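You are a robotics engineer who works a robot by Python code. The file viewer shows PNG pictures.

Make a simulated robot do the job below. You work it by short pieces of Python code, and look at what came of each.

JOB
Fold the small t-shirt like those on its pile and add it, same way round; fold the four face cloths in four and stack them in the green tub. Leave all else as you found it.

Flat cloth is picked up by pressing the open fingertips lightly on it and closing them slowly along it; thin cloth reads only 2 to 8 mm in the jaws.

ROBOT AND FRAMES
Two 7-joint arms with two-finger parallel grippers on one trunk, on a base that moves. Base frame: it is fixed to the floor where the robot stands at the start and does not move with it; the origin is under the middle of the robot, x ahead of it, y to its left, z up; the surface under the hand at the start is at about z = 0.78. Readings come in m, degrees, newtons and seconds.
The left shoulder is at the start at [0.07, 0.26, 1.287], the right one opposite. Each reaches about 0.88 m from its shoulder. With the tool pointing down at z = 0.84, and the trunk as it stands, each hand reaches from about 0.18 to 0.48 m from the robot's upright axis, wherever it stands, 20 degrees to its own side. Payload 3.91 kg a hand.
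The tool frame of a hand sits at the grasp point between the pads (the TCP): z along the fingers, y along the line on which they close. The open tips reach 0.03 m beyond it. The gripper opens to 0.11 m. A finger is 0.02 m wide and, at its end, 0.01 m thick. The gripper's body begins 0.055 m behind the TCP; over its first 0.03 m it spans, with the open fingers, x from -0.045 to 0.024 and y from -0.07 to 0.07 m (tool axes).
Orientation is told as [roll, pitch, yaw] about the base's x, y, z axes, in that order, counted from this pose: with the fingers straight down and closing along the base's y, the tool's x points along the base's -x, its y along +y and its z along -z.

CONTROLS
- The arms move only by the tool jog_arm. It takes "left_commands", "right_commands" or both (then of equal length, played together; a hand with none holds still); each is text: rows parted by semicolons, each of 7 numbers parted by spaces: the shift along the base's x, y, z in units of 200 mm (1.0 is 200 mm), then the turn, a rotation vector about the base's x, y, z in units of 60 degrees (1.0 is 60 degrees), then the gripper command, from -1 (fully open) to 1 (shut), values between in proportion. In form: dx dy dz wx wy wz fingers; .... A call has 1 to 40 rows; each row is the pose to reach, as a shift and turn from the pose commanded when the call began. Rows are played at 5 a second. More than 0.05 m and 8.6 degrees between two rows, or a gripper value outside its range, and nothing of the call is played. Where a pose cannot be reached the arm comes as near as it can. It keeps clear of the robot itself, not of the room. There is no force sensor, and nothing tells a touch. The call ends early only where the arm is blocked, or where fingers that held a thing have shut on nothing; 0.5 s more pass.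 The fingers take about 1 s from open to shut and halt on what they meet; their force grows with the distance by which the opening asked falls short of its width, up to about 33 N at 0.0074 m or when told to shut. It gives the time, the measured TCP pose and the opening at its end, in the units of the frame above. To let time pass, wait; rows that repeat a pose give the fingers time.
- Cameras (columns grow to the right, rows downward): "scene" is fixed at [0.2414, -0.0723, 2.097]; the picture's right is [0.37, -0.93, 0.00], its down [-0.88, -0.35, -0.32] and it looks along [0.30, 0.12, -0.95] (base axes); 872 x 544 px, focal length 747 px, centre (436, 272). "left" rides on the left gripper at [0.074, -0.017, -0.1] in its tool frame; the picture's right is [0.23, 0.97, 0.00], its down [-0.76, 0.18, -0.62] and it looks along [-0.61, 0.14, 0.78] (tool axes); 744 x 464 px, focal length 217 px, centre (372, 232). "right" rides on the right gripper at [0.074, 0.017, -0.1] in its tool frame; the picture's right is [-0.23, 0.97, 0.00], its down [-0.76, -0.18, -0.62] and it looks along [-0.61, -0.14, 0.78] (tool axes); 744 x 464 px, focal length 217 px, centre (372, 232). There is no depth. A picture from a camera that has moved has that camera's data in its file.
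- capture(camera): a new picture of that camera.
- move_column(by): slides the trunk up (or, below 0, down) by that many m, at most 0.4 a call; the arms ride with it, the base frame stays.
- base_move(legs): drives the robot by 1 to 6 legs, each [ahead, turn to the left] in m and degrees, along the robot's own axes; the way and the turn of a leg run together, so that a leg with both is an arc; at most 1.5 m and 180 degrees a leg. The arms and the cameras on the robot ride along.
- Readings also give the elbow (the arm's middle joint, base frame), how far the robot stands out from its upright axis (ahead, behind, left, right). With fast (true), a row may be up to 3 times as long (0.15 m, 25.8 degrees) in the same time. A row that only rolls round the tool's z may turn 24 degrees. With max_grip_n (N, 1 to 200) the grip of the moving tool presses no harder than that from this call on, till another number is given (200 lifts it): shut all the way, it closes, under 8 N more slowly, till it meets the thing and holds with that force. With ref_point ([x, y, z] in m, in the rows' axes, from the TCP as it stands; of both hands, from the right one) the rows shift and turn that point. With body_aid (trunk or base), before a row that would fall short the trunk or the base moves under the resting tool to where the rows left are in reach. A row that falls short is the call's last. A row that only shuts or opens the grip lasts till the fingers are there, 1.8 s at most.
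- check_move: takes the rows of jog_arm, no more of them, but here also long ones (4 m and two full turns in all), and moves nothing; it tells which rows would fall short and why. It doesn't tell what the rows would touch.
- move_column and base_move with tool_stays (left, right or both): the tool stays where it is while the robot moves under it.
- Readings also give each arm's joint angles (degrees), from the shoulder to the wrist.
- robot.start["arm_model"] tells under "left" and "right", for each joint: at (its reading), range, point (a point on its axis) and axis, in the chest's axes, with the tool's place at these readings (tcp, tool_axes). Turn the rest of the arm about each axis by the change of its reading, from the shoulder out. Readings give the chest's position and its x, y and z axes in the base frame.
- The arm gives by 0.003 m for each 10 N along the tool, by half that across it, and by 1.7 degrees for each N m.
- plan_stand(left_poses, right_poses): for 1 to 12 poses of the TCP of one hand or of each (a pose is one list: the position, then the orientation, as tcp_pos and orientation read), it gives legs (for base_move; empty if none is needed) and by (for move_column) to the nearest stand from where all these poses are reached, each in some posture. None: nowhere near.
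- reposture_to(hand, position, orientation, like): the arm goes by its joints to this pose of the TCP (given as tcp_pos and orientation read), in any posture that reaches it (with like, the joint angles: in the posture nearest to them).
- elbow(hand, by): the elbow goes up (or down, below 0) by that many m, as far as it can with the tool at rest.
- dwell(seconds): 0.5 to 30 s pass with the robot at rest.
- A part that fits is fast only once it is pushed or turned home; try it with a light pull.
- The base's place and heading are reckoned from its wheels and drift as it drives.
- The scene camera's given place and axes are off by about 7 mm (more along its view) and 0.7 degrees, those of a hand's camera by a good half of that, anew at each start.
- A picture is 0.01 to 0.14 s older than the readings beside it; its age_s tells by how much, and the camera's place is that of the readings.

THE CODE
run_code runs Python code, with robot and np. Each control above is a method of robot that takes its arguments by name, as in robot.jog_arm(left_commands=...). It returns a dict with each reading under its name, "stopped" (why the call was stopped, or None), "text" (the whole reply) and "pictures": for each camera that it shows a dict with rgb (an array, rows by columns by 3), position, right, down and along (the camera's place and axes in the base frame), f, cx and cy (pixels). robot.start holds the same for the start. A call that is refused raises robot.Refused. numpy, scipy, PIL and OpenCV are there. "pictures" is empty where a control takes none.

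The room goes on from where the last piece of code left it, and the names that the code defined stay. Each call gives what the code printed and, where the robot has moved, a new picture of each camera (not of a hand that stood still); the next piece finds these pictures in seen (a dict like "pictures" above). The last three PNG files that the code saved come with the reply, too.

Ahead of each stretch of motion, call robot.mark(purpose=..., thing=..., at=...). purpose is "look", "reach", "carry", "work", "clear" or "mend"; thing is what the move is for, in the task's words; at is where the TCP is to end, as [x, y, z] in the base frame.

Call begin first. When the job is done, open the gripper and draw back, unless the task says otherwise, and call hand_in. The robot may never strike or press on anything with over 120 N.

Request:
begin()

```text
The code runs in /workdir/runs/start0.
clock: 0.0
left_tcp_pos: [0.2872, 0.1316, 1.5151]
left_orientation: [-0.1, 0.1, -0.1]
left_finger_gap: 0.11
left_joint angles: [162.3, 19.2, -121.9, 93.0, 82.4, 115.2, -42.1]
left_elbow: [0.197, 0.36, 1.631]
right_tcp_pos: [0.3692, -0.116, 1.5395]
right_orientation: [0.1, 0.0, 0.0]
right_finger_gap: 0.11
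right_joint angles: [164.0, 10.7, -139.4, 75.9, 66.2, 110.0, -77.1]
right_elbow: [0.196, -0.31, 1.641]
trunk travel left (down, up): [-0.797, 0.143]
robot x, y, heading: [-0.0007, -0.0009, -0.0]
stands out: [0.43, 0.28, 0.44, 0.39]
chest position: [0.0001, 0.0001, 1.2867]
chest axes: [[1.0, 0.0001, 0.0], [-0.0001, 1.0, -0.0001], [0.0, 0.0001, 1.0]]
at 0 s; pictures: scene, right, left
```

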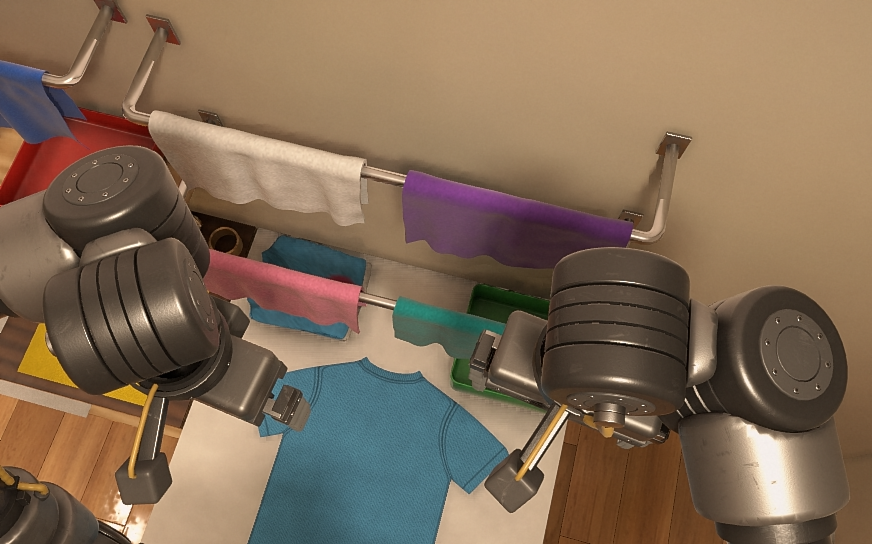

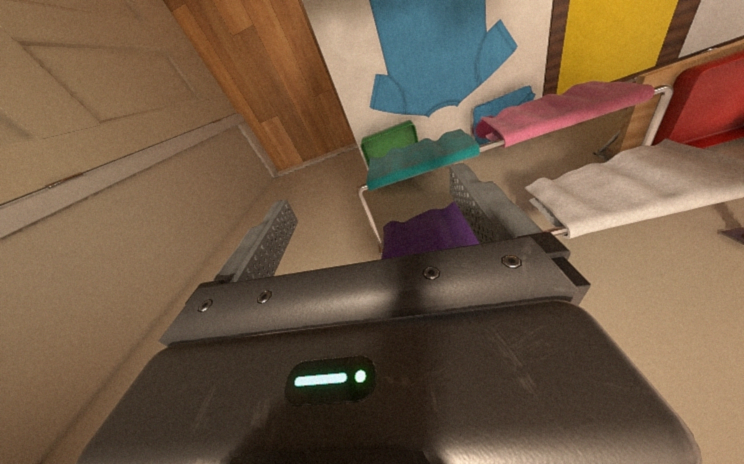

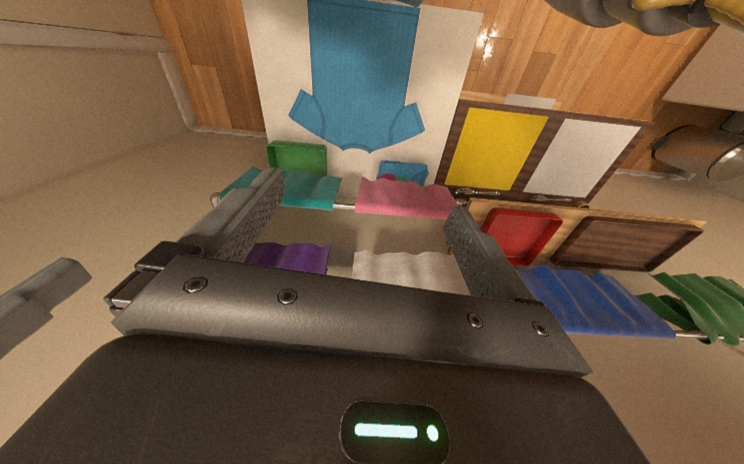

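```python
from PIL import Image
import json
S=robot.start
print(S.keys())
for k,v in S['pictures'].items():
    print(k,{a:b for a,b in v.items() if a!='rgb'})
    Image.fromarray(v['rgb']).resize((v['rgb'].shape[1]*2,v['rgb'].shape[0]*2),Image.LANCZOS).save(f'{k}0.png')
print(S['arm_model'])
print(S['text'])
```

```text
dict_keys(['stopped', 'text', 'clock', 'left_tcp_pos', 'left_orientation', 'left_finger_gap', 'left_joint angles', 'left_elbow', 'right_tcp_pos', 'right_orientation', 'right_finger_gap', 'right_joint angles', 'right_elbow', 'trunk travel left (down, up)', 'robot x, y, heading', 'stands out', 'chest position', 'chest axes', 'pictures', 'arm_model'])
scene {'position': array([ 0.2414, -0.0723,  2.097 ]), 'right': array([ 0.3663, -0.9305,  0.    ]), 'down': array([-0.8814, -0.347 , -0.3204]), 'along': array([ 0.2982,  0.1174, -0.9473]), 'f': 747.3, 'cx': 436.0, 'cy': 272.0, 'age_s': 0.038}
right {'position': array([ 0.2952, -0.0984,  1.6395]), 'right': array([0.2264, 0.974 , 0.0018]), 'down': array([ 0.7616, -0.1782,  0.6231]), 'along': array([ 0.6072, -0.1396, -0.7822]), 'f': 217.3, 'cx': 372.0, 'cy': 232.0, 'age_s': 0.036}
left {'position': array([0.2128, 0.115 , 1.6147]), 'right': array([-0.2253,  0.9743, -0.002 ]), 'down': array([0.7628, 0.1777, 0.6218]), 'along': array([ 0.6062,  0.1386, -0.7831]), 'f': 217.3, 'cx': 372.0, 'cy': 232.0, 'age_s': 0.023}
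{'left': {'at': [162.33, 19.18, -121.93, 92.99, 82.35, 115.16, -42.06], 'range': [[-66.0, 170.0], [-23.0, 147.0], [-147.0, 147.0], [2.0, 144.0], [-84.0, 84.0], [-115.0, 115.0], [-172.0, 172.0]], 'point': [[0.0699, 0.1877, 0.0001], [0.0699, 0.2601, 0.0001], [0.1025, 0.2974, 0.1022], [0.1967, 0.3596, 0.3439], [0.3394, 0.1787, 0.3854], [0.2873, 0.1319, 0.4185], [0.2872, 0.1317, 0.3635]], 'axis': [[0.0, -1.0, -0.0001], [-0.9528, 0.0, 0.3036], [-0.2867, -0.3286, -0.8999], [0.7559, 0.4995, -0.4232], [-0.317, -0.2863, -0.9042], [0.6683, -0.7438, 0.0012], [0.0009, 0.0024, 1.0]], 'slides': [False, False, False, False, False, False, False], 'tcp': [0.2871, 0.1314, 0.2285], 'tool_axes': [[-1.0, 0.0021, 0.0009], [0.0021, 1.0, -0.0024], [-0.0009, -0.0024, -1.0]]}, 'right': {'at': [164.04, 10.68, -139.43, 75.92, 66.17, 110.0, -77.08], 'range': [[-66.0, 170.0], [-23.0, 147.0], [-147.0, 147.0], [2.0, 144.0], [-84.0, 84.0], [-115.0, 115.0], [-172.0, 172.0]], 'point': [[0.0699, -0.1879, 0.0001], [0.0699, -0.2602, 0.0001], [0.1006, -0.2813, 0.1073], [0.1958, -0.3105, 0.3547], [0.3853, -0.1875, 0.4163], [0.3689, -0.1166, 0.4429], [0.369, -0.1165, 0.3879]], 'axis': [[0.0, -1.0, -0.0001], [0.9615, 0.0, -0.2748], [0.2701, -0.1853, 0.9448], [-0.5866, 0.7465, 0.3141], [0.0762, -0.3353, 0.939], [-0.9746, -0.2241, -0.001], [0.0005, 0.002, -1.0]], 'slides': [False, False, False, False, False, False, False], 'tcp': [0.369, -0.1162, 0.2529], 'tool_axes': [[-1.0, -0.0006, -0.0005], [-0.0006, 1.0, 0.002], [0.0005, 0.002, -1.0]]}}
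clock: 0.0
left_tcp_pos: [0.2872, 0.1316, 1.5151]
left_orientation: [-0.1, 0.1, -0.1]
left_finger_gap: 0.11
left_joint angles: [162.3, 19.2, -121.9, 93.0, 82.4, 115.2, -42.1]
left_elbow: [0.197, 0.36, 1.631]
right_tcp_pos: [0.3692, -0.116, 1.5395]
right_orientation: [0.1, 0.0, 0.0]
right_finger_gap: 0.11
right_joint angles: [164.0, 10.7, -139.4, 75.9, 66.2, 110.0, -77.1]
right_elbow: [0.196, -0.31, 1.641]
trunk travel left (down, up): [-0.797, 0.143]
robot x, y, heading: [-0.0007, -0.0009, -0.0]
stands out: [0.43, 0.28, 0.44, 0.39]
chest position: [0.0001, 0.0001, 1.2867]
chest axes: [[1.0, 0.0001, 0.0], [-0.0001, 1.0, -0.0001], [0.0, 0.0001, 1.0]]
at 0 s; pictures: scene0.png, right0.png, left0.png
```

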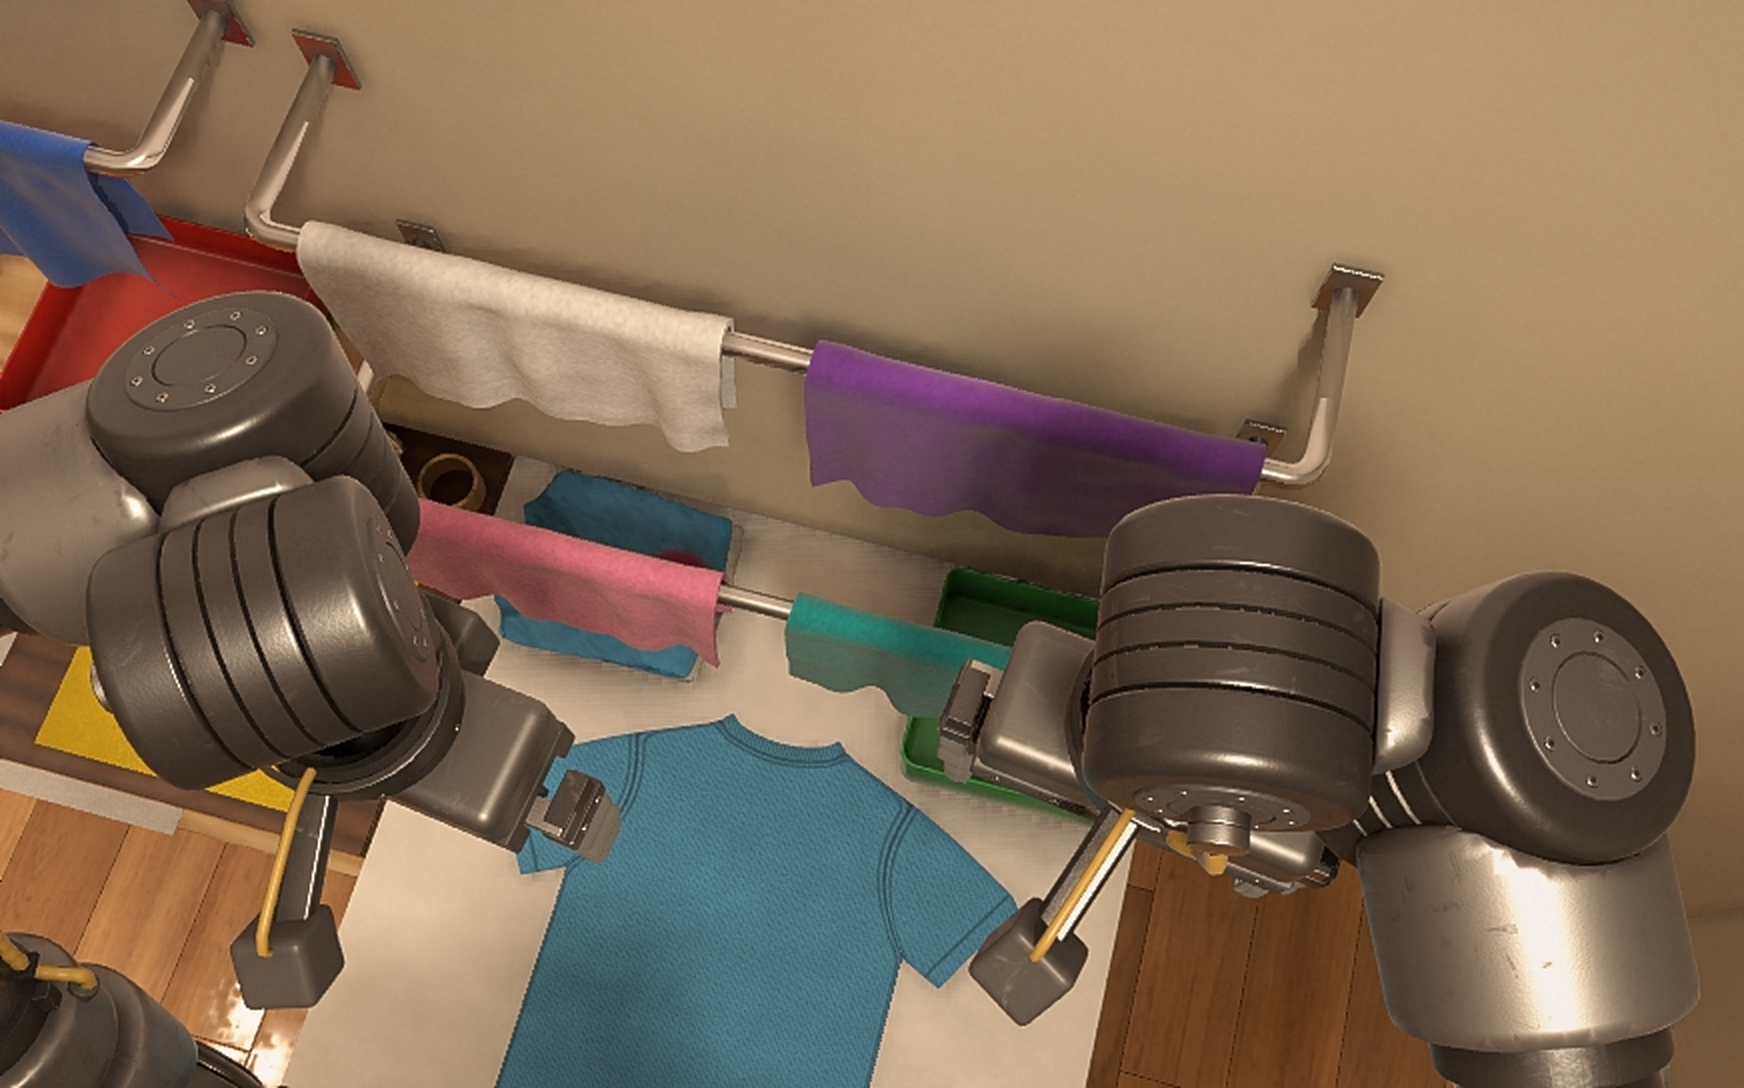

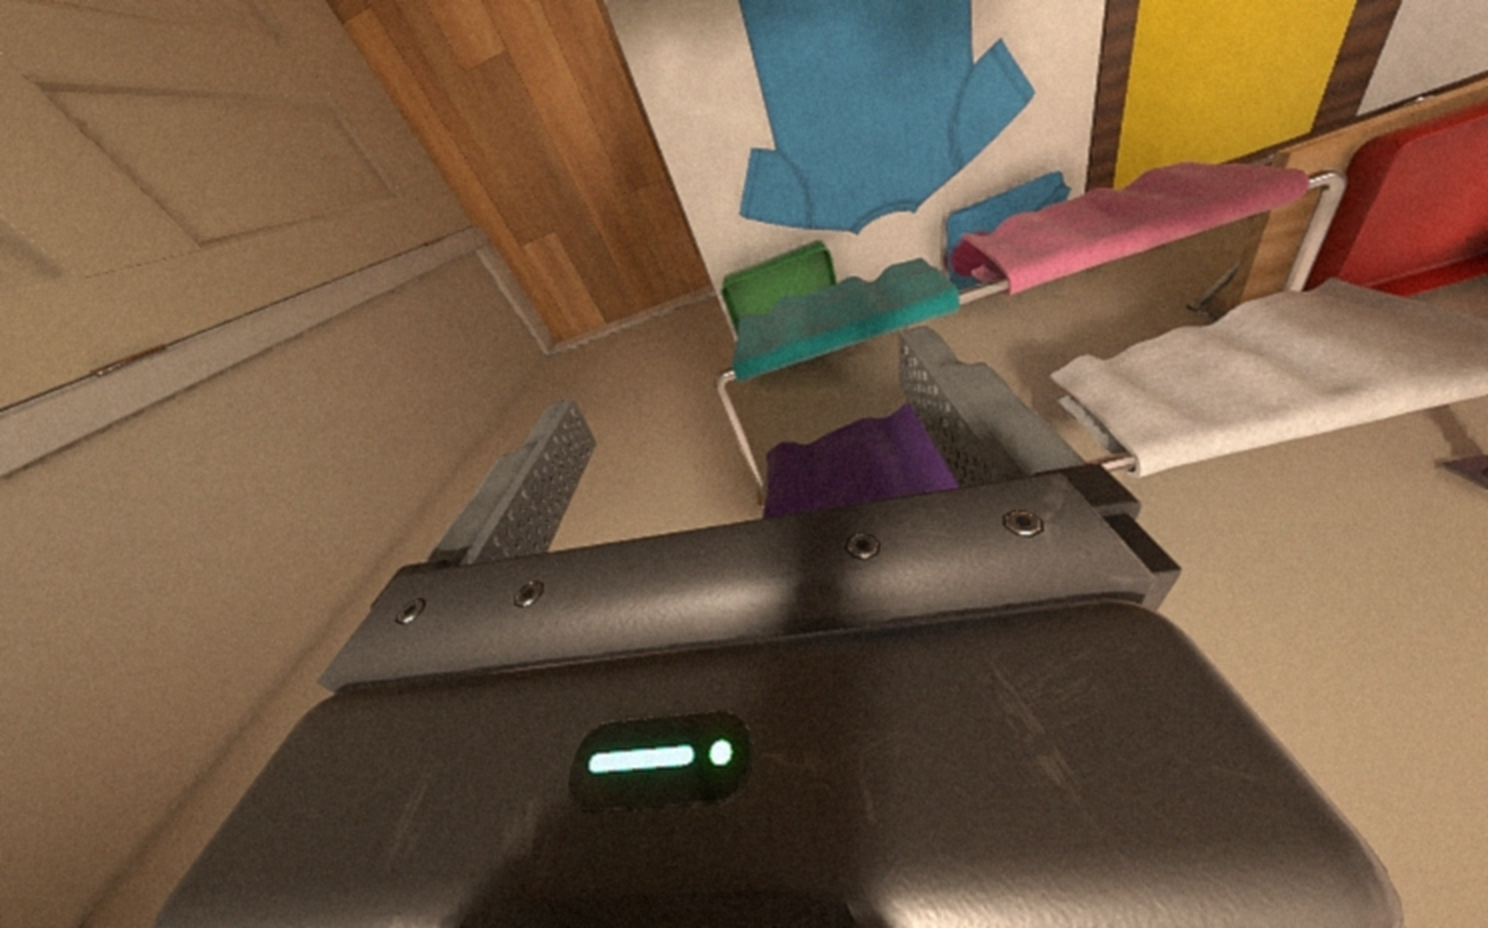

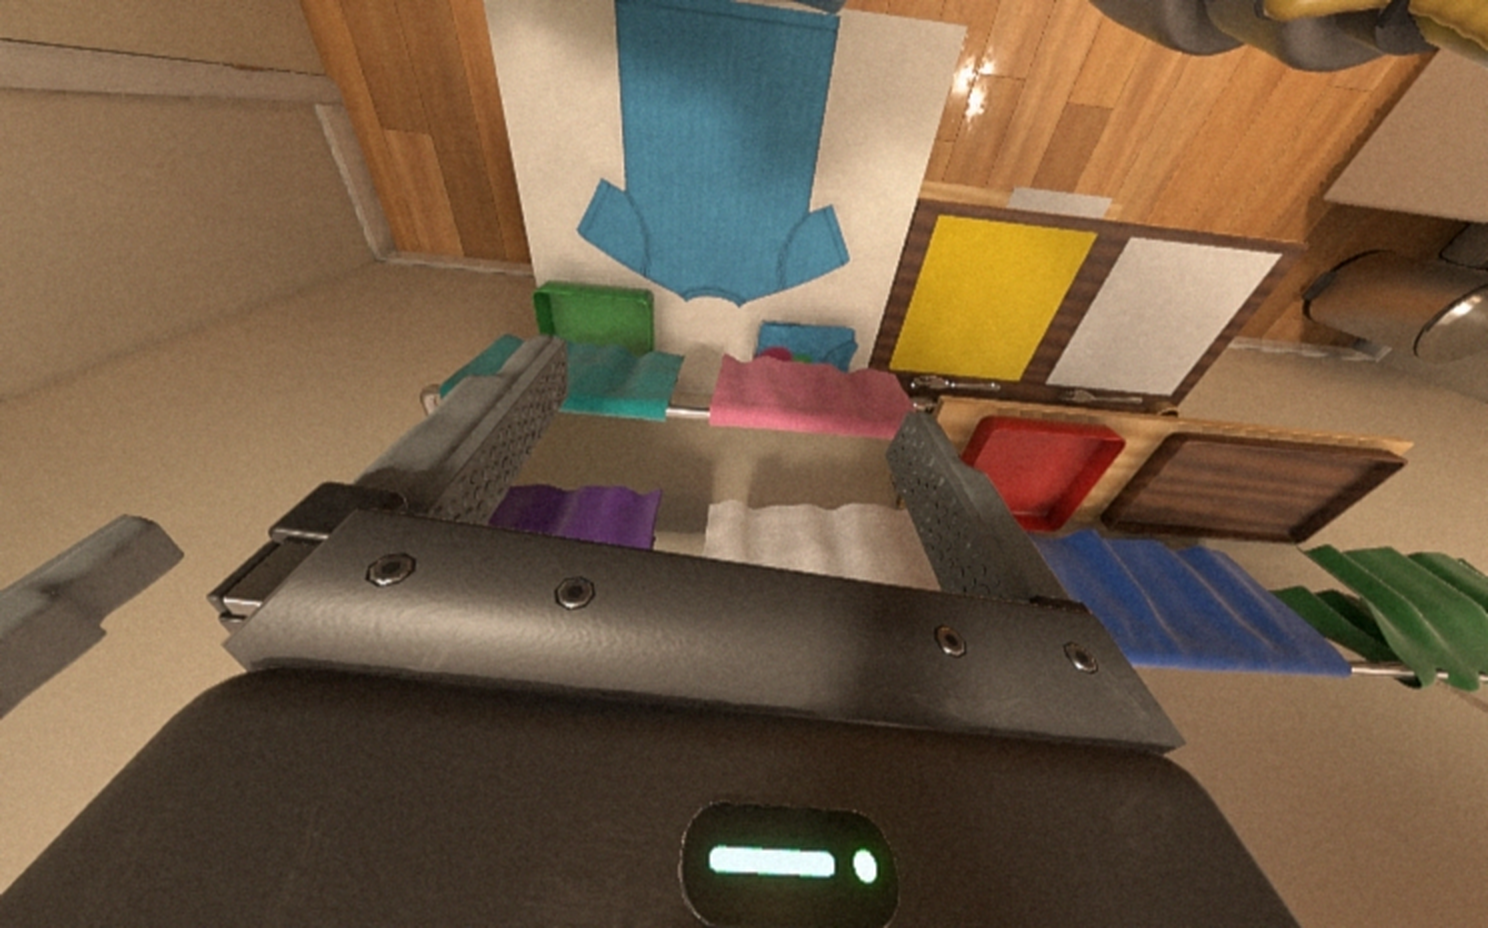

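```python
import cv2
from scipy.spatial.transform import Rotation as Rot
np.set_printoptions(precision=4,suppress=True,linewidth=150)
def ray(p,u,v):
    d=p['along']+p['right']*(u-p['cx'])/p['f']+p['down']*(v-p['cy'])/p['f']
    return np.array(p['position']),d/np.linalg.norm(d)
def onz(p,u,v,z):
    o,d=ray(p,u,v); return o+d*(z-o[2])/d[2]
def onx(p,u,v,x):
    o,d=ray(p,u,v); return o+d*(x-o[0])/d[0]
def proj(p,X):
    X=np.asarray(X,float)-p['position']
    w=X@p['along']
    return np.stack([p['cx']+p['f']*(X@p['right'])/w,p['cy']+p['f']*(X@p['down'])/w],-1)
def tri(*obs):
    A=np.zeros((3,3));b=np.zeros(3);rs=[]
    for p,u,v in obs:
        o,d=ray(p,u,v);M=np.eye(3)-np.outer(d,d);A+=M;b+=M@o;rs.append((o,M))
    X=np.linalg.solve(A,b)
    return X,[round(float(np.linalg.norm(M@(X-o))),4) for o,M in rs]
def ortho(p,z,xr=(0.1,1.0),yr=(-0.5,0.6),res=0.001,grid=0.1,name=None):
    xs=np.arange(xr[1],xr[0],-res);ys=np.arange(yr[1],yr[0],-res)
    X,Y=np.meshgrid(xs,ys,indexing='ij')
    P=np.stack([X,Y,np.full_like(X,z)],-1)
    uv=proj(p,P).astype(np.float32)
    w=(P-p['position'])@p['along']; uv[w<=0]=-10
    im=cv2.remap(p['rgb'],uv[...,0],uv[...,1],cv2.INTER_CUBIC).copy()
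    if grid:
        ov=im.copy()
        for x in np.arange(np.ceil(xr[0]/grid)*grid,xr[1],grid):
            r=int(round((xr[1]-x)/res));cv2.line(ov,(0,r),(im.shape[1],r),(255,255,0),1);cv2.putText(im,f'{x:.2f}',(2,r-2),0,0.45,(255,255,255),1);cv2.putText(ov,f'{x:.2f}',(2,r-2),0,0.45,(255,255,255),1)
        for y in np.arange(np.ceil(yr[0]/grid)*grid,yr[1],grid):
            c=int(round((yr[1]-y)/res));cv2.line(ov,(c,0),(c,im.shape[0]),(255,255,0),1);cv2.putText(im,f'{y:.2f}',(c+2,12),0,0.45,(255,255,255),1);cv2.putText(ov,f'{y:.2f}',(c+2,12),0,0.45,(255,255,255),1)
        im=cv2.addWeighted(im,0.7,ov,0.3,0)
    if name: Image.fromarray(im).save(name)
    return im
P0=S['pictures']
for k in P0: ortho(P0[k],0.78,name=f'o_{k}.png')
sc,L,R=P0['scene'],P0['left'],P0['right']
print('neck L',tri((sc,366.5,357),(L,370,153),(R,458,105)))
print('neck R',tri((sc,420,371),(L,343,151),(R,428,117)))
print('sleeve R low',tri((sc,468,494),(L,302,89.5),(R,376,74)))
print('pink right top',tri((sc,361,289),(L,355,212),(R,505,143)))
print('teal left top',tri((sc,398,298),(L,333,209),(R,479,151)))
print('white right top',tri((sc,366,160),(R,569,235)))
```

```text
neck L (array([0.4692, 0.1545, 0.8125]), [0.0179, 0.0136, 0.0075])
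neck R (array([0.4845, 0.0574, 0.8049]), [0.0191, 0.0146, 0.0078])
sleeve R low (array([ 0.3271, -0.096 ,  0.776 ]), [0.0216, 0.0127, 0.0089])
pink right top (array([0.4752, 0.1265, 1.2047]), [0.0116, 0.0126, 0.0033])
teal left top (array([0.4819, 0.079 , 1.2004]), [0.011, 0.0111, 0.0021])
white right top (array([0.5451, 0.1255, 1.4058]), [0.0009, 0.0009])
at 0 s; pictures: o_scene.png, o_right.png, o_left.png
```

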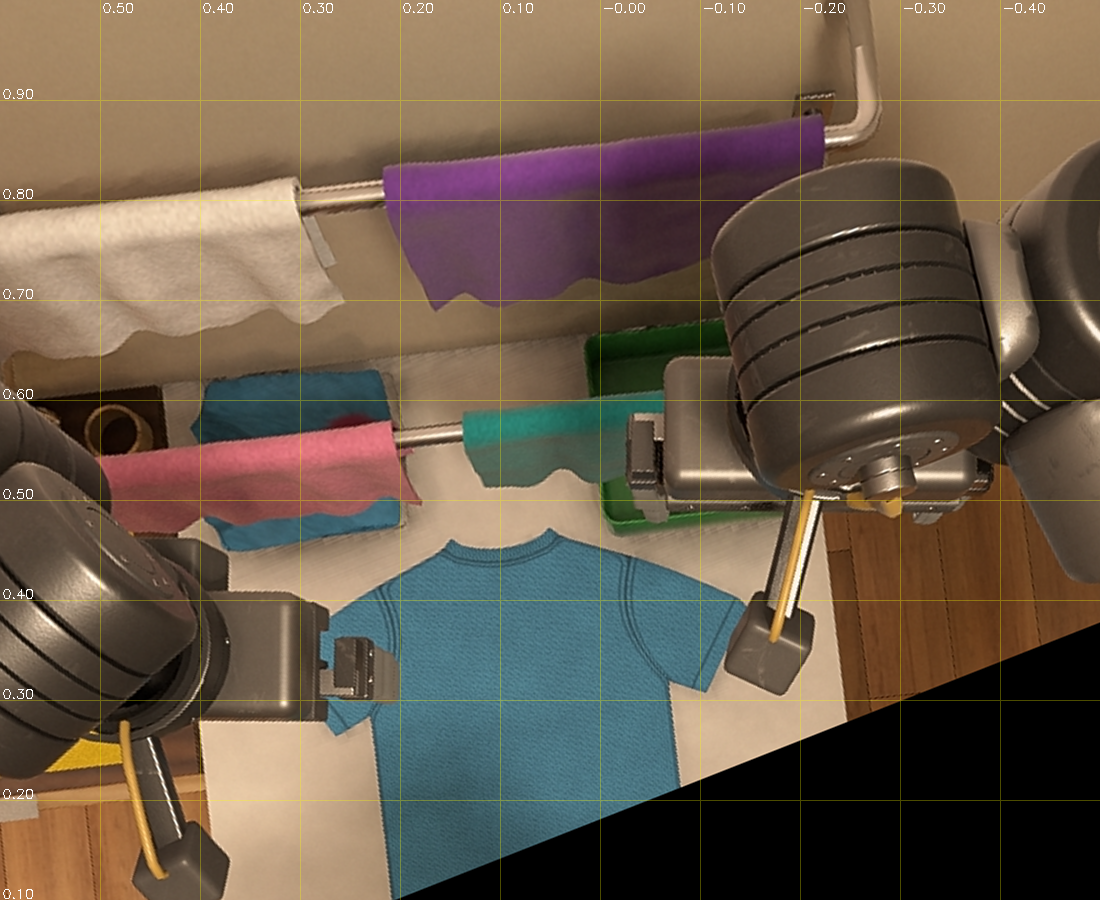

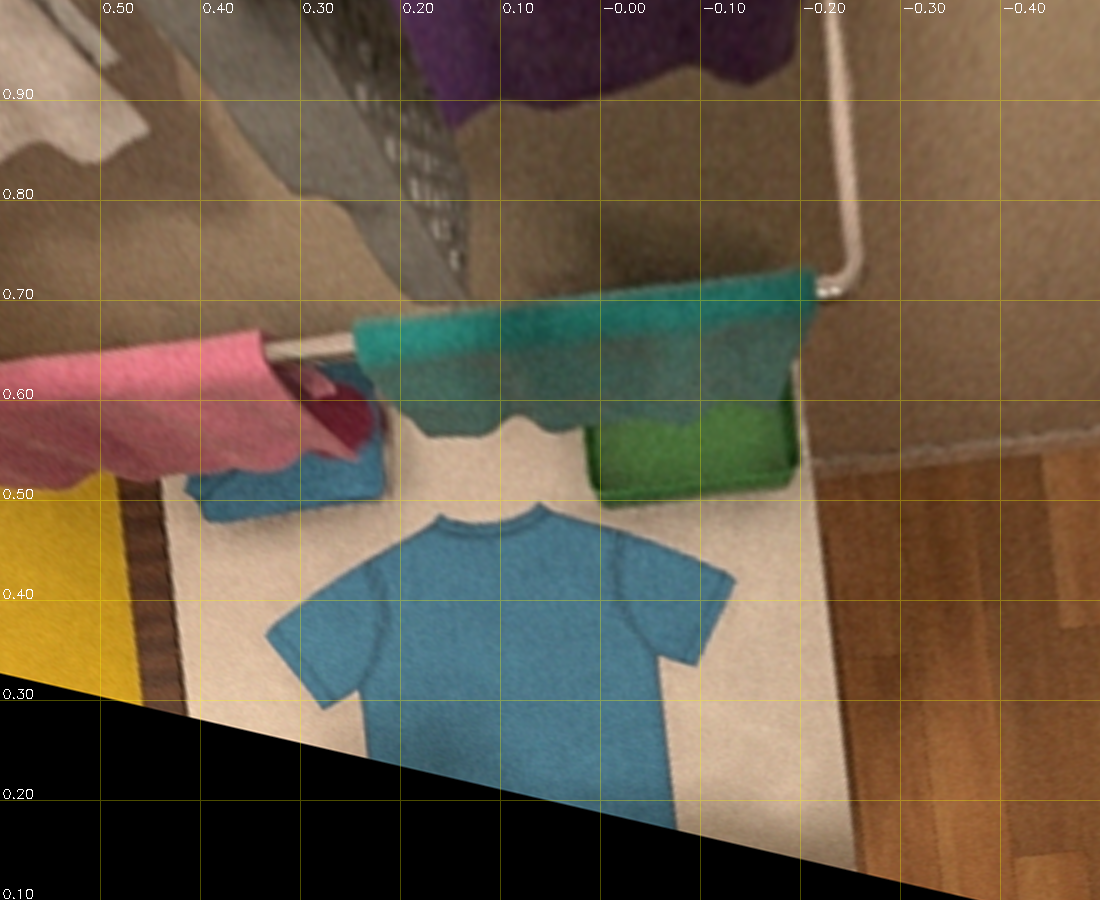

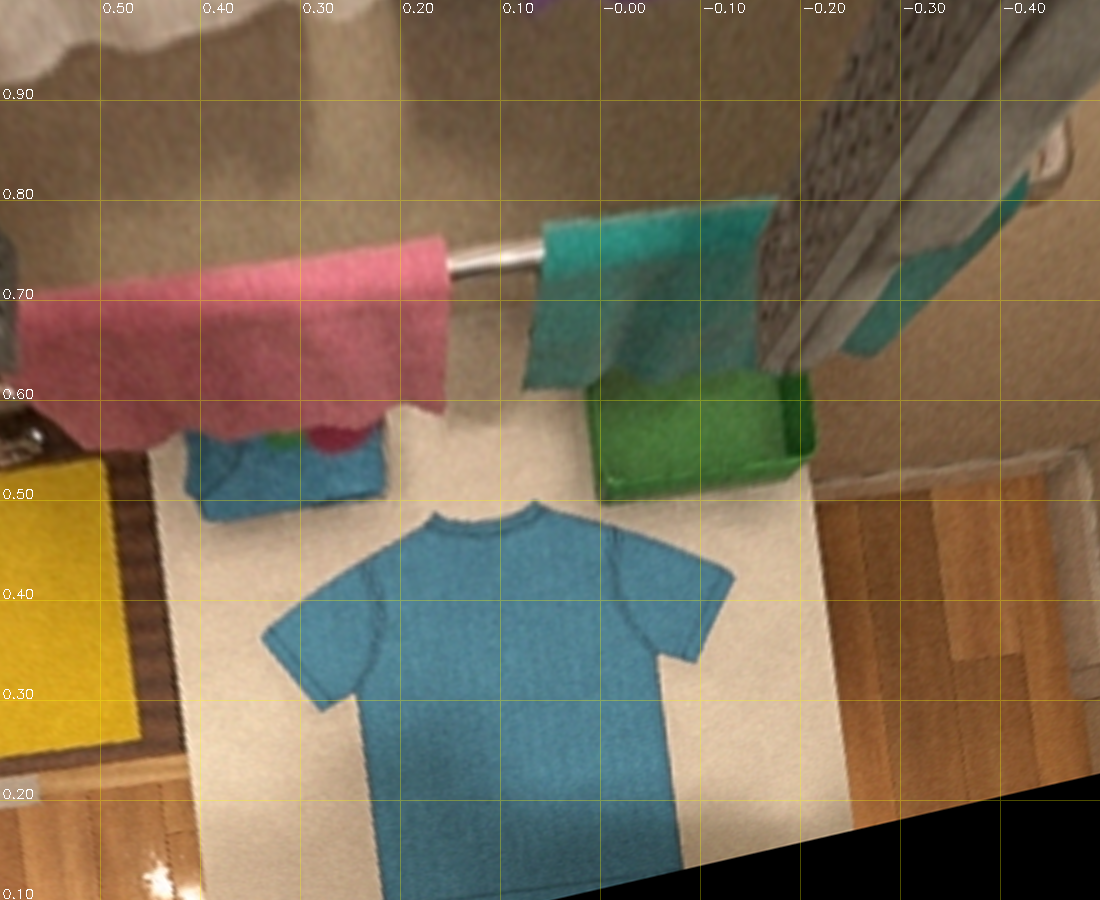

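```python
def crop(p,u0,v0,u1,v1,s,name=None,grid=0,gamma=1.0):
    rgb=p['rgb'] if isinstance(p,dict) else p
    im=cv2.resize(rgb[v0:v1,u0:u1],None,fx=s,fy=s,interpolation=cv2.INTER_CUBIC)
    if gamma!=1: im=(255*(im/255.)**gamma).astype(np.uint8)
    if grid:
        ov=im.copy()
        for u in range((u0//grid+1)*grid,u1,grid):
            c=int((u-u0+0.5)*s);cv2.line(ov,(c,0),(c,im.shape[0]),(255,255,0),1)
            for q in (im,ov): cv2.putText(q,str(u),(c+2,12),0,0.45,(255,255,255),1)
        for v in range((v0//grid+1)*grid,v1,grid):
            r=int((v-v0+0.5)*s);cv2.line(ov,(0,r),(im.shape[1],r),(255,255,0),1)
            for q in (im,ov): cv2.putText(q,str(v),(2,r-2),0,0.45,(255,255,255),1)
        im=cv2.addWeighted(im,0.75,ov,0.25,0)
    if name: Image.fromarray(im).save(name)
    return im
def avgcap(cam,n=8):
    ps=[robot.capture(camera=cam)['pictures'][cam] for _ in range(n)]
    p=dict(ps[-1]);p['rgb']=np.mean([q['rgb'].astype(float) for q in ps],0).round().astype(np.uint8)
    return p
sc=avgcap('scene',4);L=avgcap('left',4);R=avgcap('right',4)
P0=dict(scene=sc,left=L,right=R)
crop(sc,225,215,395,360,7,'a.png',gamma=0.7)
crop(L,360,145,450,200,12,'b.png',gamma=0.8)
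crop(R,460,75,550,155,12,'c.png',gamma=0.8)
```

```text
at 0 s; pictures: a.png, b.png, c.png
```

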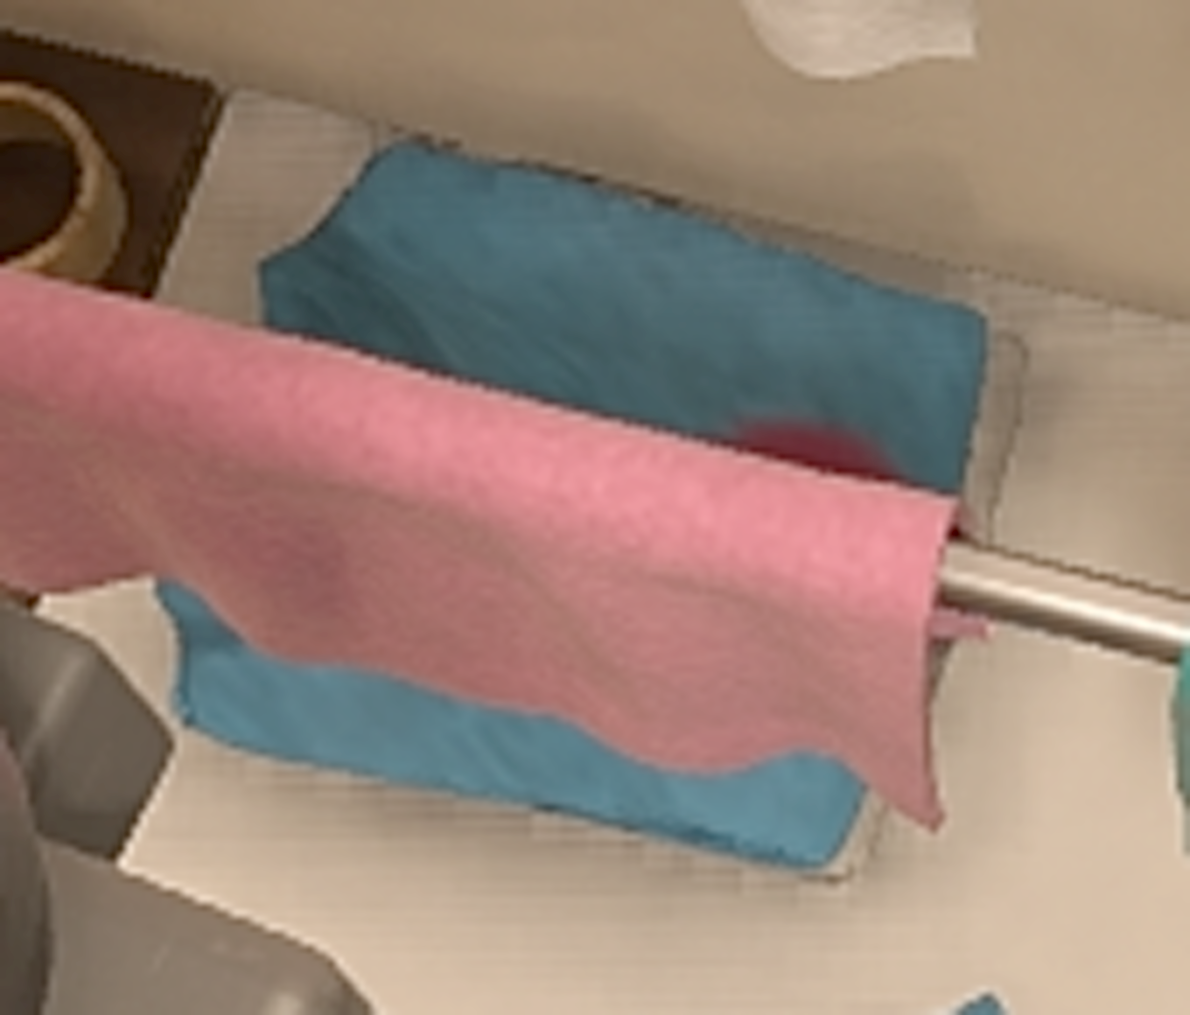

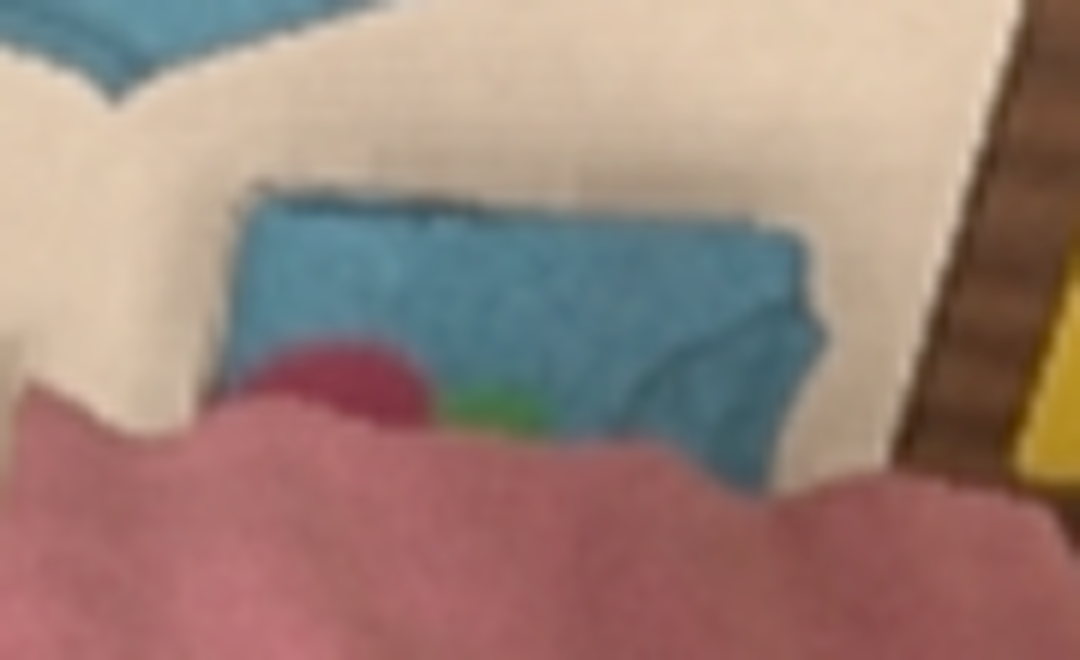

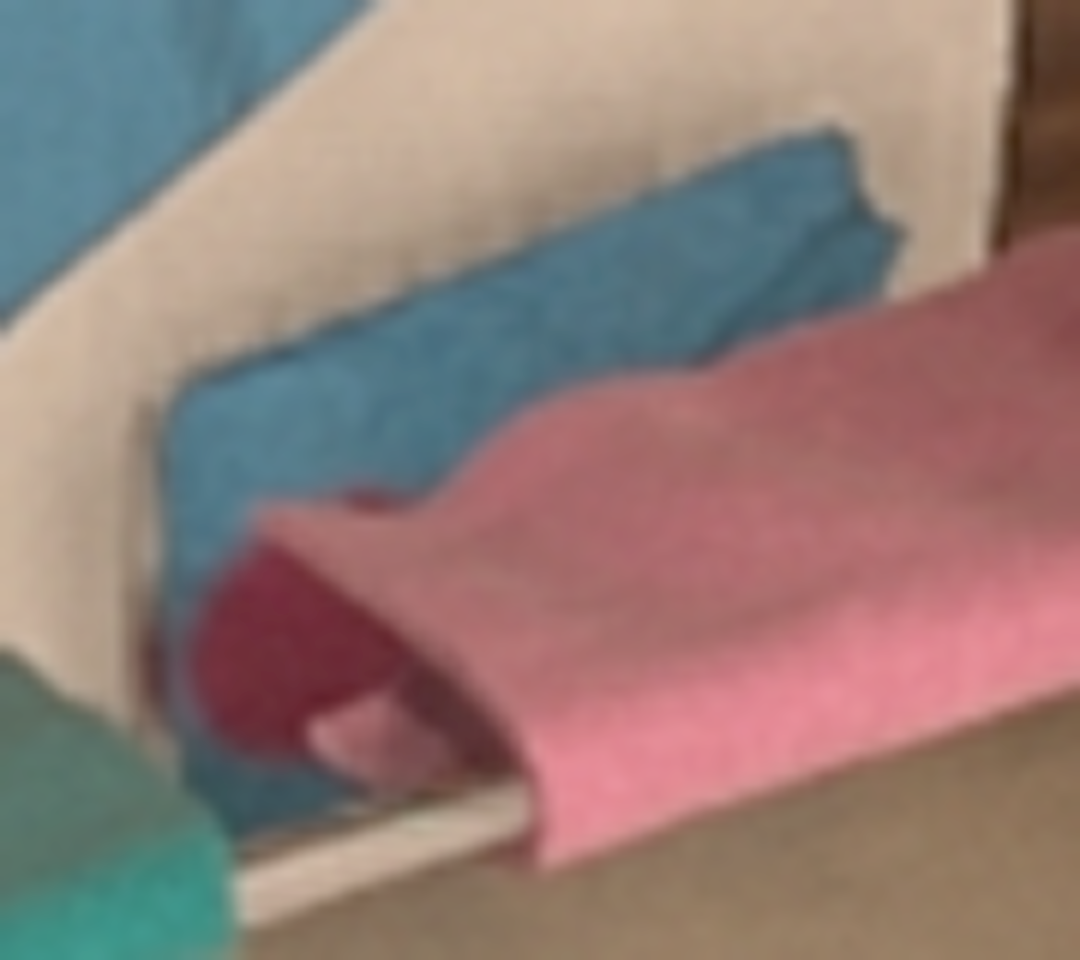

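```python
crop(sc,250,340,520,544,4,'a.png',grid=20)
crop(L,235,0,495,200,5,'b.png',grid=20)
crop(R,340,0,560,200,5,'c.png',grid=20)
```

```text
at 0 s; pictures: a.png, b.png, c.png
```

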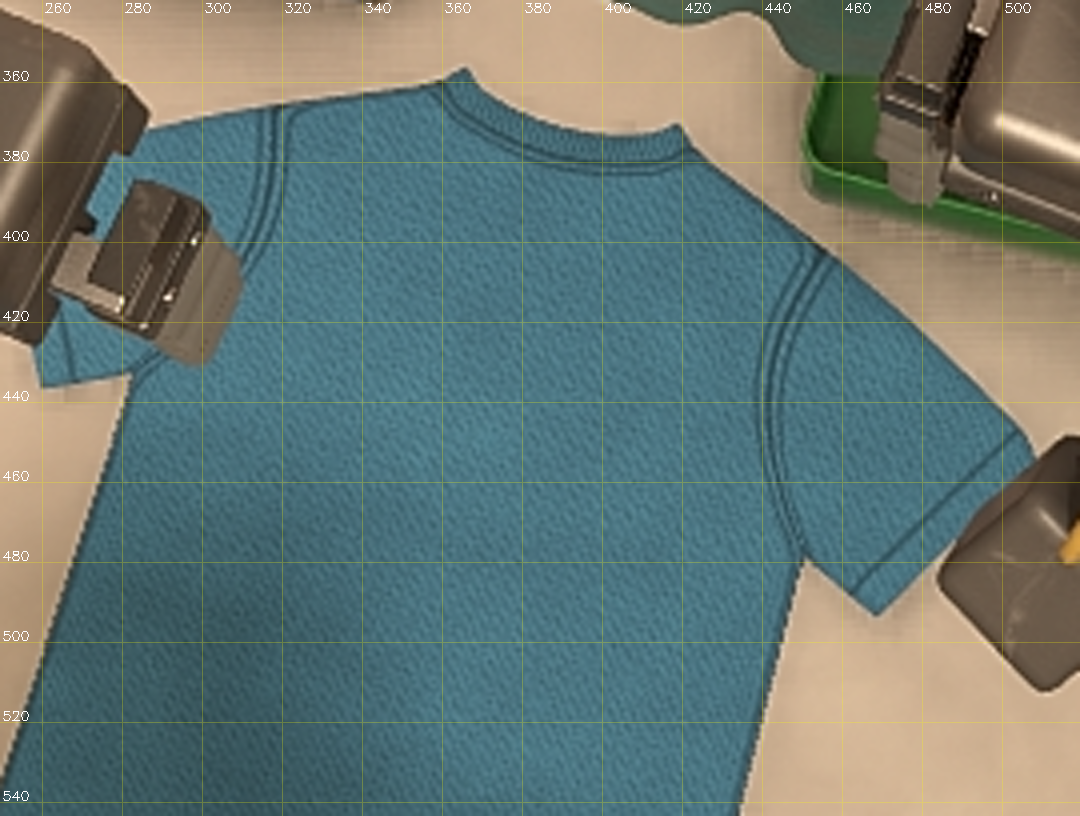

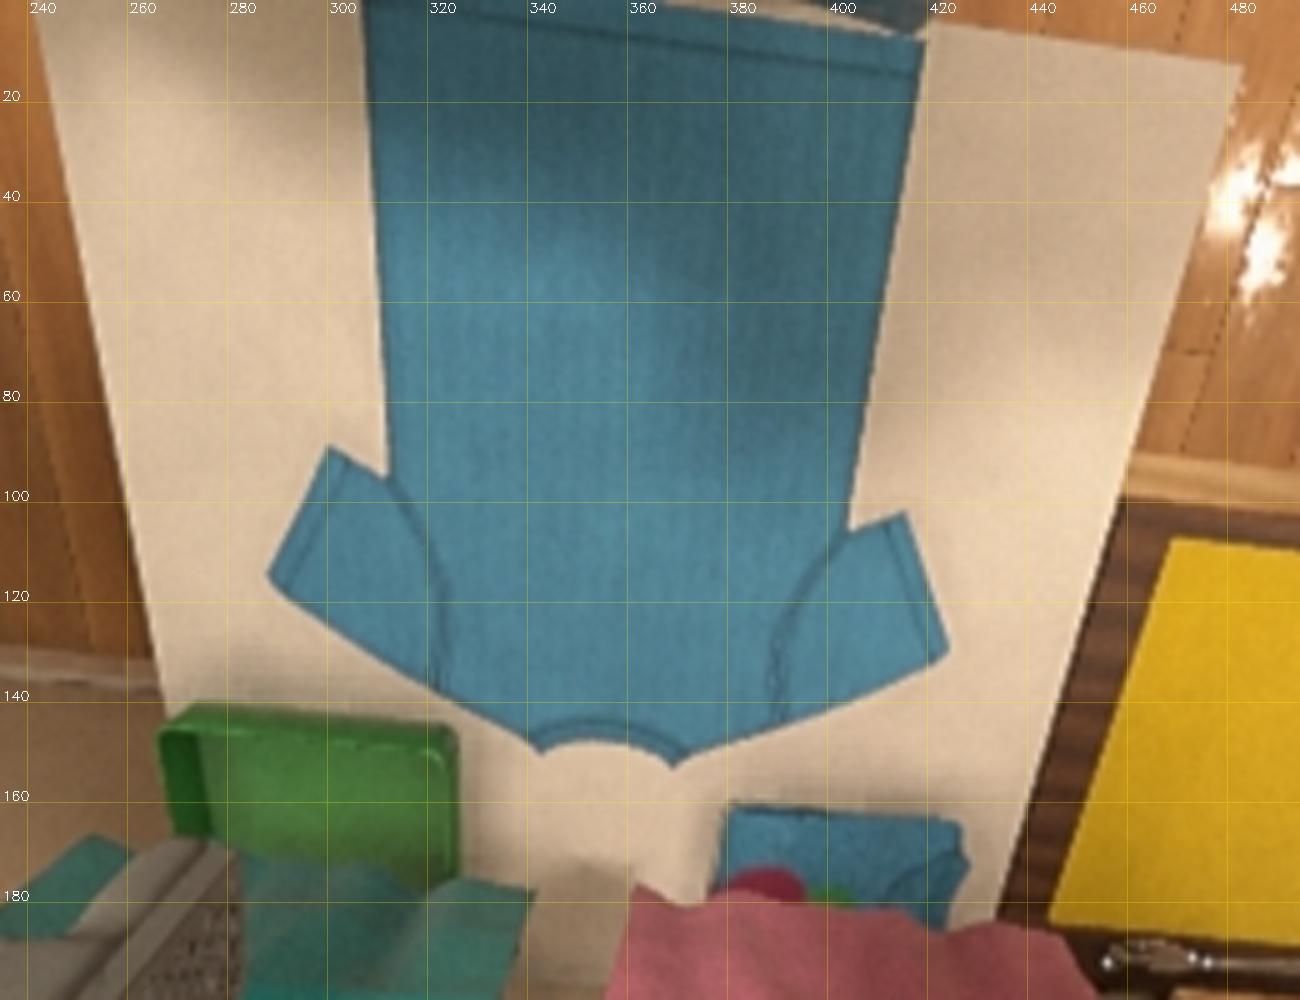

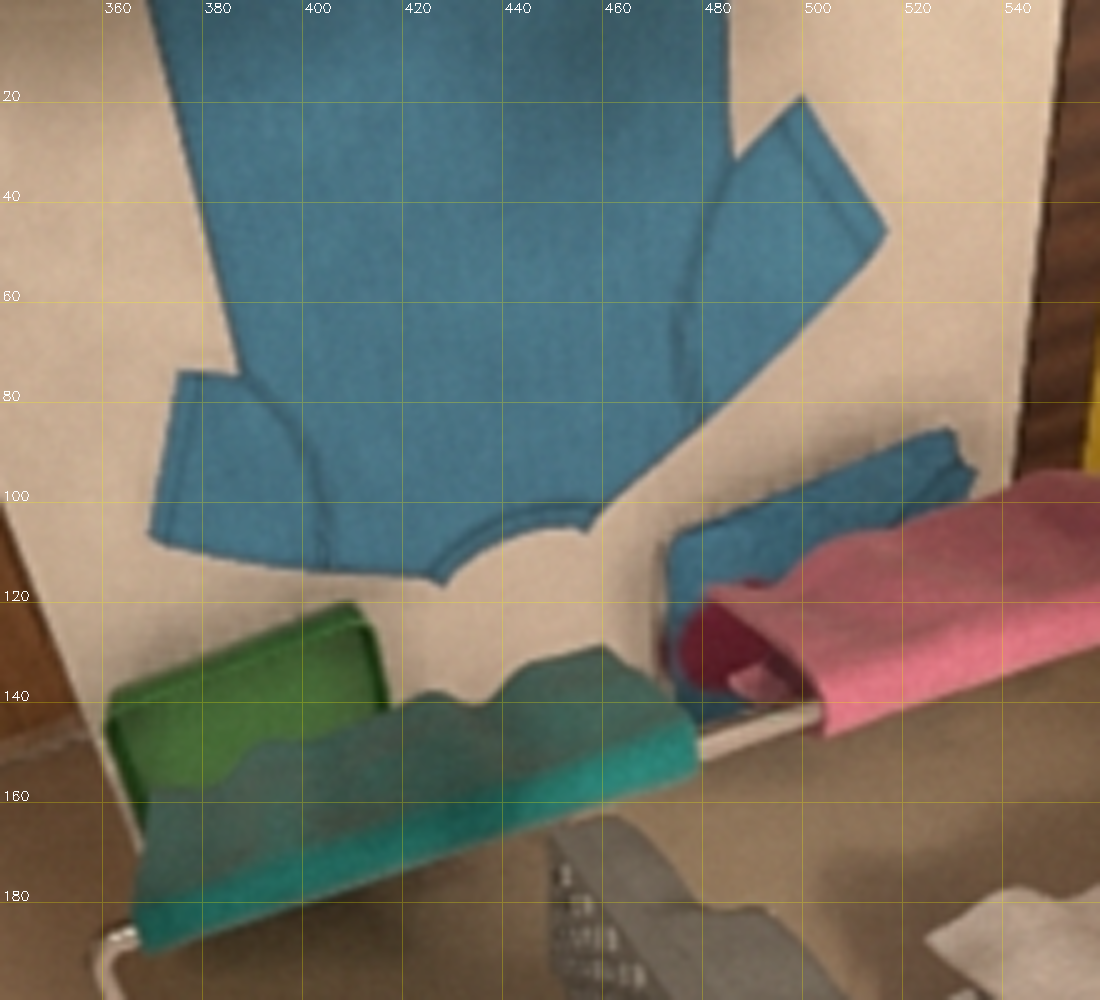

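```python
from scipy.optimize import least_squares
F={'neckL':dict(scene=(365.75,356.5),left=(369.3,153.3),right=(456.7,106.1)),
'neckR':dict(scene=(419.25,370.5),left=(342.7,150.7),right=(428.1,116.9)),
'slRlow':dict(scene=(469,493.25),left=(300.3,88.5),right=(375.1,73.5)),
'pitR':dict(scene=(451,479.5),left=(312.1,95.1),right=(387.5,74.3)),
'slLlow':dict(scene=(259.75,436.5),left=(415.5,101.7),right=(500.1,18.3)),
'pitL':dict(scene=(282.25,433.25),left=(404.3,105.9),right=(486.5,31.7)),
'slRtip':dict(left=(287.9,114.7),right=(369.3,107.1)),
'slLtip':dict(left=(424.5,129.7),right=(517.3,45.7)),
'hemL':dict(left=(419.5,7.7)),'tabL':dict(left=(483.1,12.7))}
for k,v in F.items():
    print(k,{c:onz(P0[c],*uv,0.782)[:2].round(3).tolist() for c,uv in v.items()}, tri((L,*v['left']),(R,*v['right'])) if 'right' in v else '')
AM=S['arm_model']
def fk(h,q):
    m=AM[h];Rm=np.eye(3);t=np.zeros(3);pts=[];axs=[]
    for i in range(7):
        p=np.array(m['point'][i]);a=np.array(m['axis'][i]);a=a/np.linalg.norm(a)
        pts.append(Rm@p+t);axs.append(Rm@a)
        th=np.radians(q[i]-m['at'][i]);K=np.array([[0,-a[2],a[1]],[a[2],0,-a[0]],[-a[1],a[0],0]])
        Ri=np.eye(3)+np.sin(th)*K+(1-np.cos(th))*K@K
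        t=Rm@(p-Ri@p)+t;Rm=Rm@Ri
    return Rm@np.array(m['tcp'])+t,Rm@np.array(m['tool_axes']).T,np.array(pts),np.array(axs)
for h in ('left','right'):
    p,Rt,pts,axs=fk(h,np.zeros(7));print(h,p,'\n',Rt,'\n',pts,'\n',axs)
```

```text
neckL {'scene': [0.461, 0.149], 'left': [0.488, 0.166], 'right': [0.486, 0.159]} (array([0.4928, 0.1668, 0.7602]), [0.0021, 0.0021])
neckR {'scene': [0.472, 0.051], 'left': [0.501, 0.066], 'right': [0.497, 0.061]} (array([0.5034, 0.0646, 0.7672]), [0.0026, 0.0026])
slRlow {'scene': [0.309, -0.106], 'left': [0.336, -0.095], 'right': [0.333, -0.095]} (array([ 0.3346, -0.0949,  0.7829]), [0.0015, 0.0015])
pitR {'scene': [0.319, -0.069], 'left': [0.346, -0.057], 'right': [0.344, -0.057]} (array([ 0.3451, -0.0569,  0.7818]), [0.0009, 0.0009])
slLlow {'scene': [0.264, 0.264], 'left': [0.287, 0.279], 'right': [0.29, 0.277]} (array([0.2892, 0.2809, 0.7716]), [0.0009, 0.0009])
pitL {'scene': [0.284, 0.23], 'left': [0.307, 0.246], 'right': [0.311, 0.242]} (array([0.3104, 0.2497, 0.7614]), [0.0007, 0.0007])
slRtip {'left': [0.423, -0.134], 'right': [0.42, -0.135]} (array([ 0.4219, -0.1351,  0.78  ]), [0.0012, 0.0012])
slLtip {'left': [0.362, 0.34], 'right': [0.364, 0.335]} (array([0.3657, 0.3453, 0.7612]), [0.0001, 0.0001])
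hemL {'left': [0.078, 0.213]} 
tabL {'left': [0.048, 0.385]} 
left [ 0.0698  0.2604 -0.8778] 
 [[-1.     -0.     -0.0001]
 [-0.0001  1.      0.0003]
 [ 0.0001  0.0003 -1.    ]] 
 [[ 0.0699  0.1877  0.0001]
 [ 0.0699  0.2601  0.0001]
 [ 0.0698  0.2601 -0.1134]
 [ 0.1008  0.2602 -0.3783]
 [ 0.0699  0.2603 -0.6104]
 [ 0.0698  0.2603 -0.6878]
 [ 0.0698  0.2603 -0.7428]] 
 [[ 0.     -1.     -0.0001]
 [ 1.      0.     -0.0001]
 [ 0.     -0.0003  1.    ]
 [ 0.0001 -1.     -0.0003]
 [ 1.      0.      0.    ]
 [ 0.     -1.     -0.0003]
 [ 0.0001 -0.0003  1.    ]]
right [ 0.0699 -0.2601 -0.8779] 
 [[-1.     -0.0002  0.0001]
 [-0.0002  1.      0.0002]
 [-0.0001  0.0002 -1.    ]] 
 [[ 0.0699 -0.1879  0.0001]
 [ 0.0699 -0.2602  0.0001]
 [ 0.0699 -0.2602 -0.1134]
 [ 0.1009 -0.2603 -0.3783]
 [ 0.0699 -0.2602 -0.6104]
 [ 0.0699 -0.2603 -0.6879]
 [ 0.07   -0.2602 -0.7429]] 
 [[ 0.     -1.     -0.0001]
 [-1.     -0.     -0.0002]
 [ 0.0001  0.0002 -1.    ]
 [ 0.0001 -1.     -0.0002]
 [-1.     -0.     -0.    ]
 [ 0.0001 -1.     -0.0003]
 [ 0.0001  0.0002 -1.    ]]
at 0 s; pictures: none, as the robot has not moved
```

```python
crop(sc,100,0,420,360,3,'a.png',grid=20,gamma=0.8)
crop(sc,380,110,720,420,3,'b.png',grid=20,gamma=0.8)
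crop(R,340,60,744,280,3,'c.png',grid=20,gamma=0.8)
```

```text
at 0 s; pictures: a.png, b.png, c.png
```

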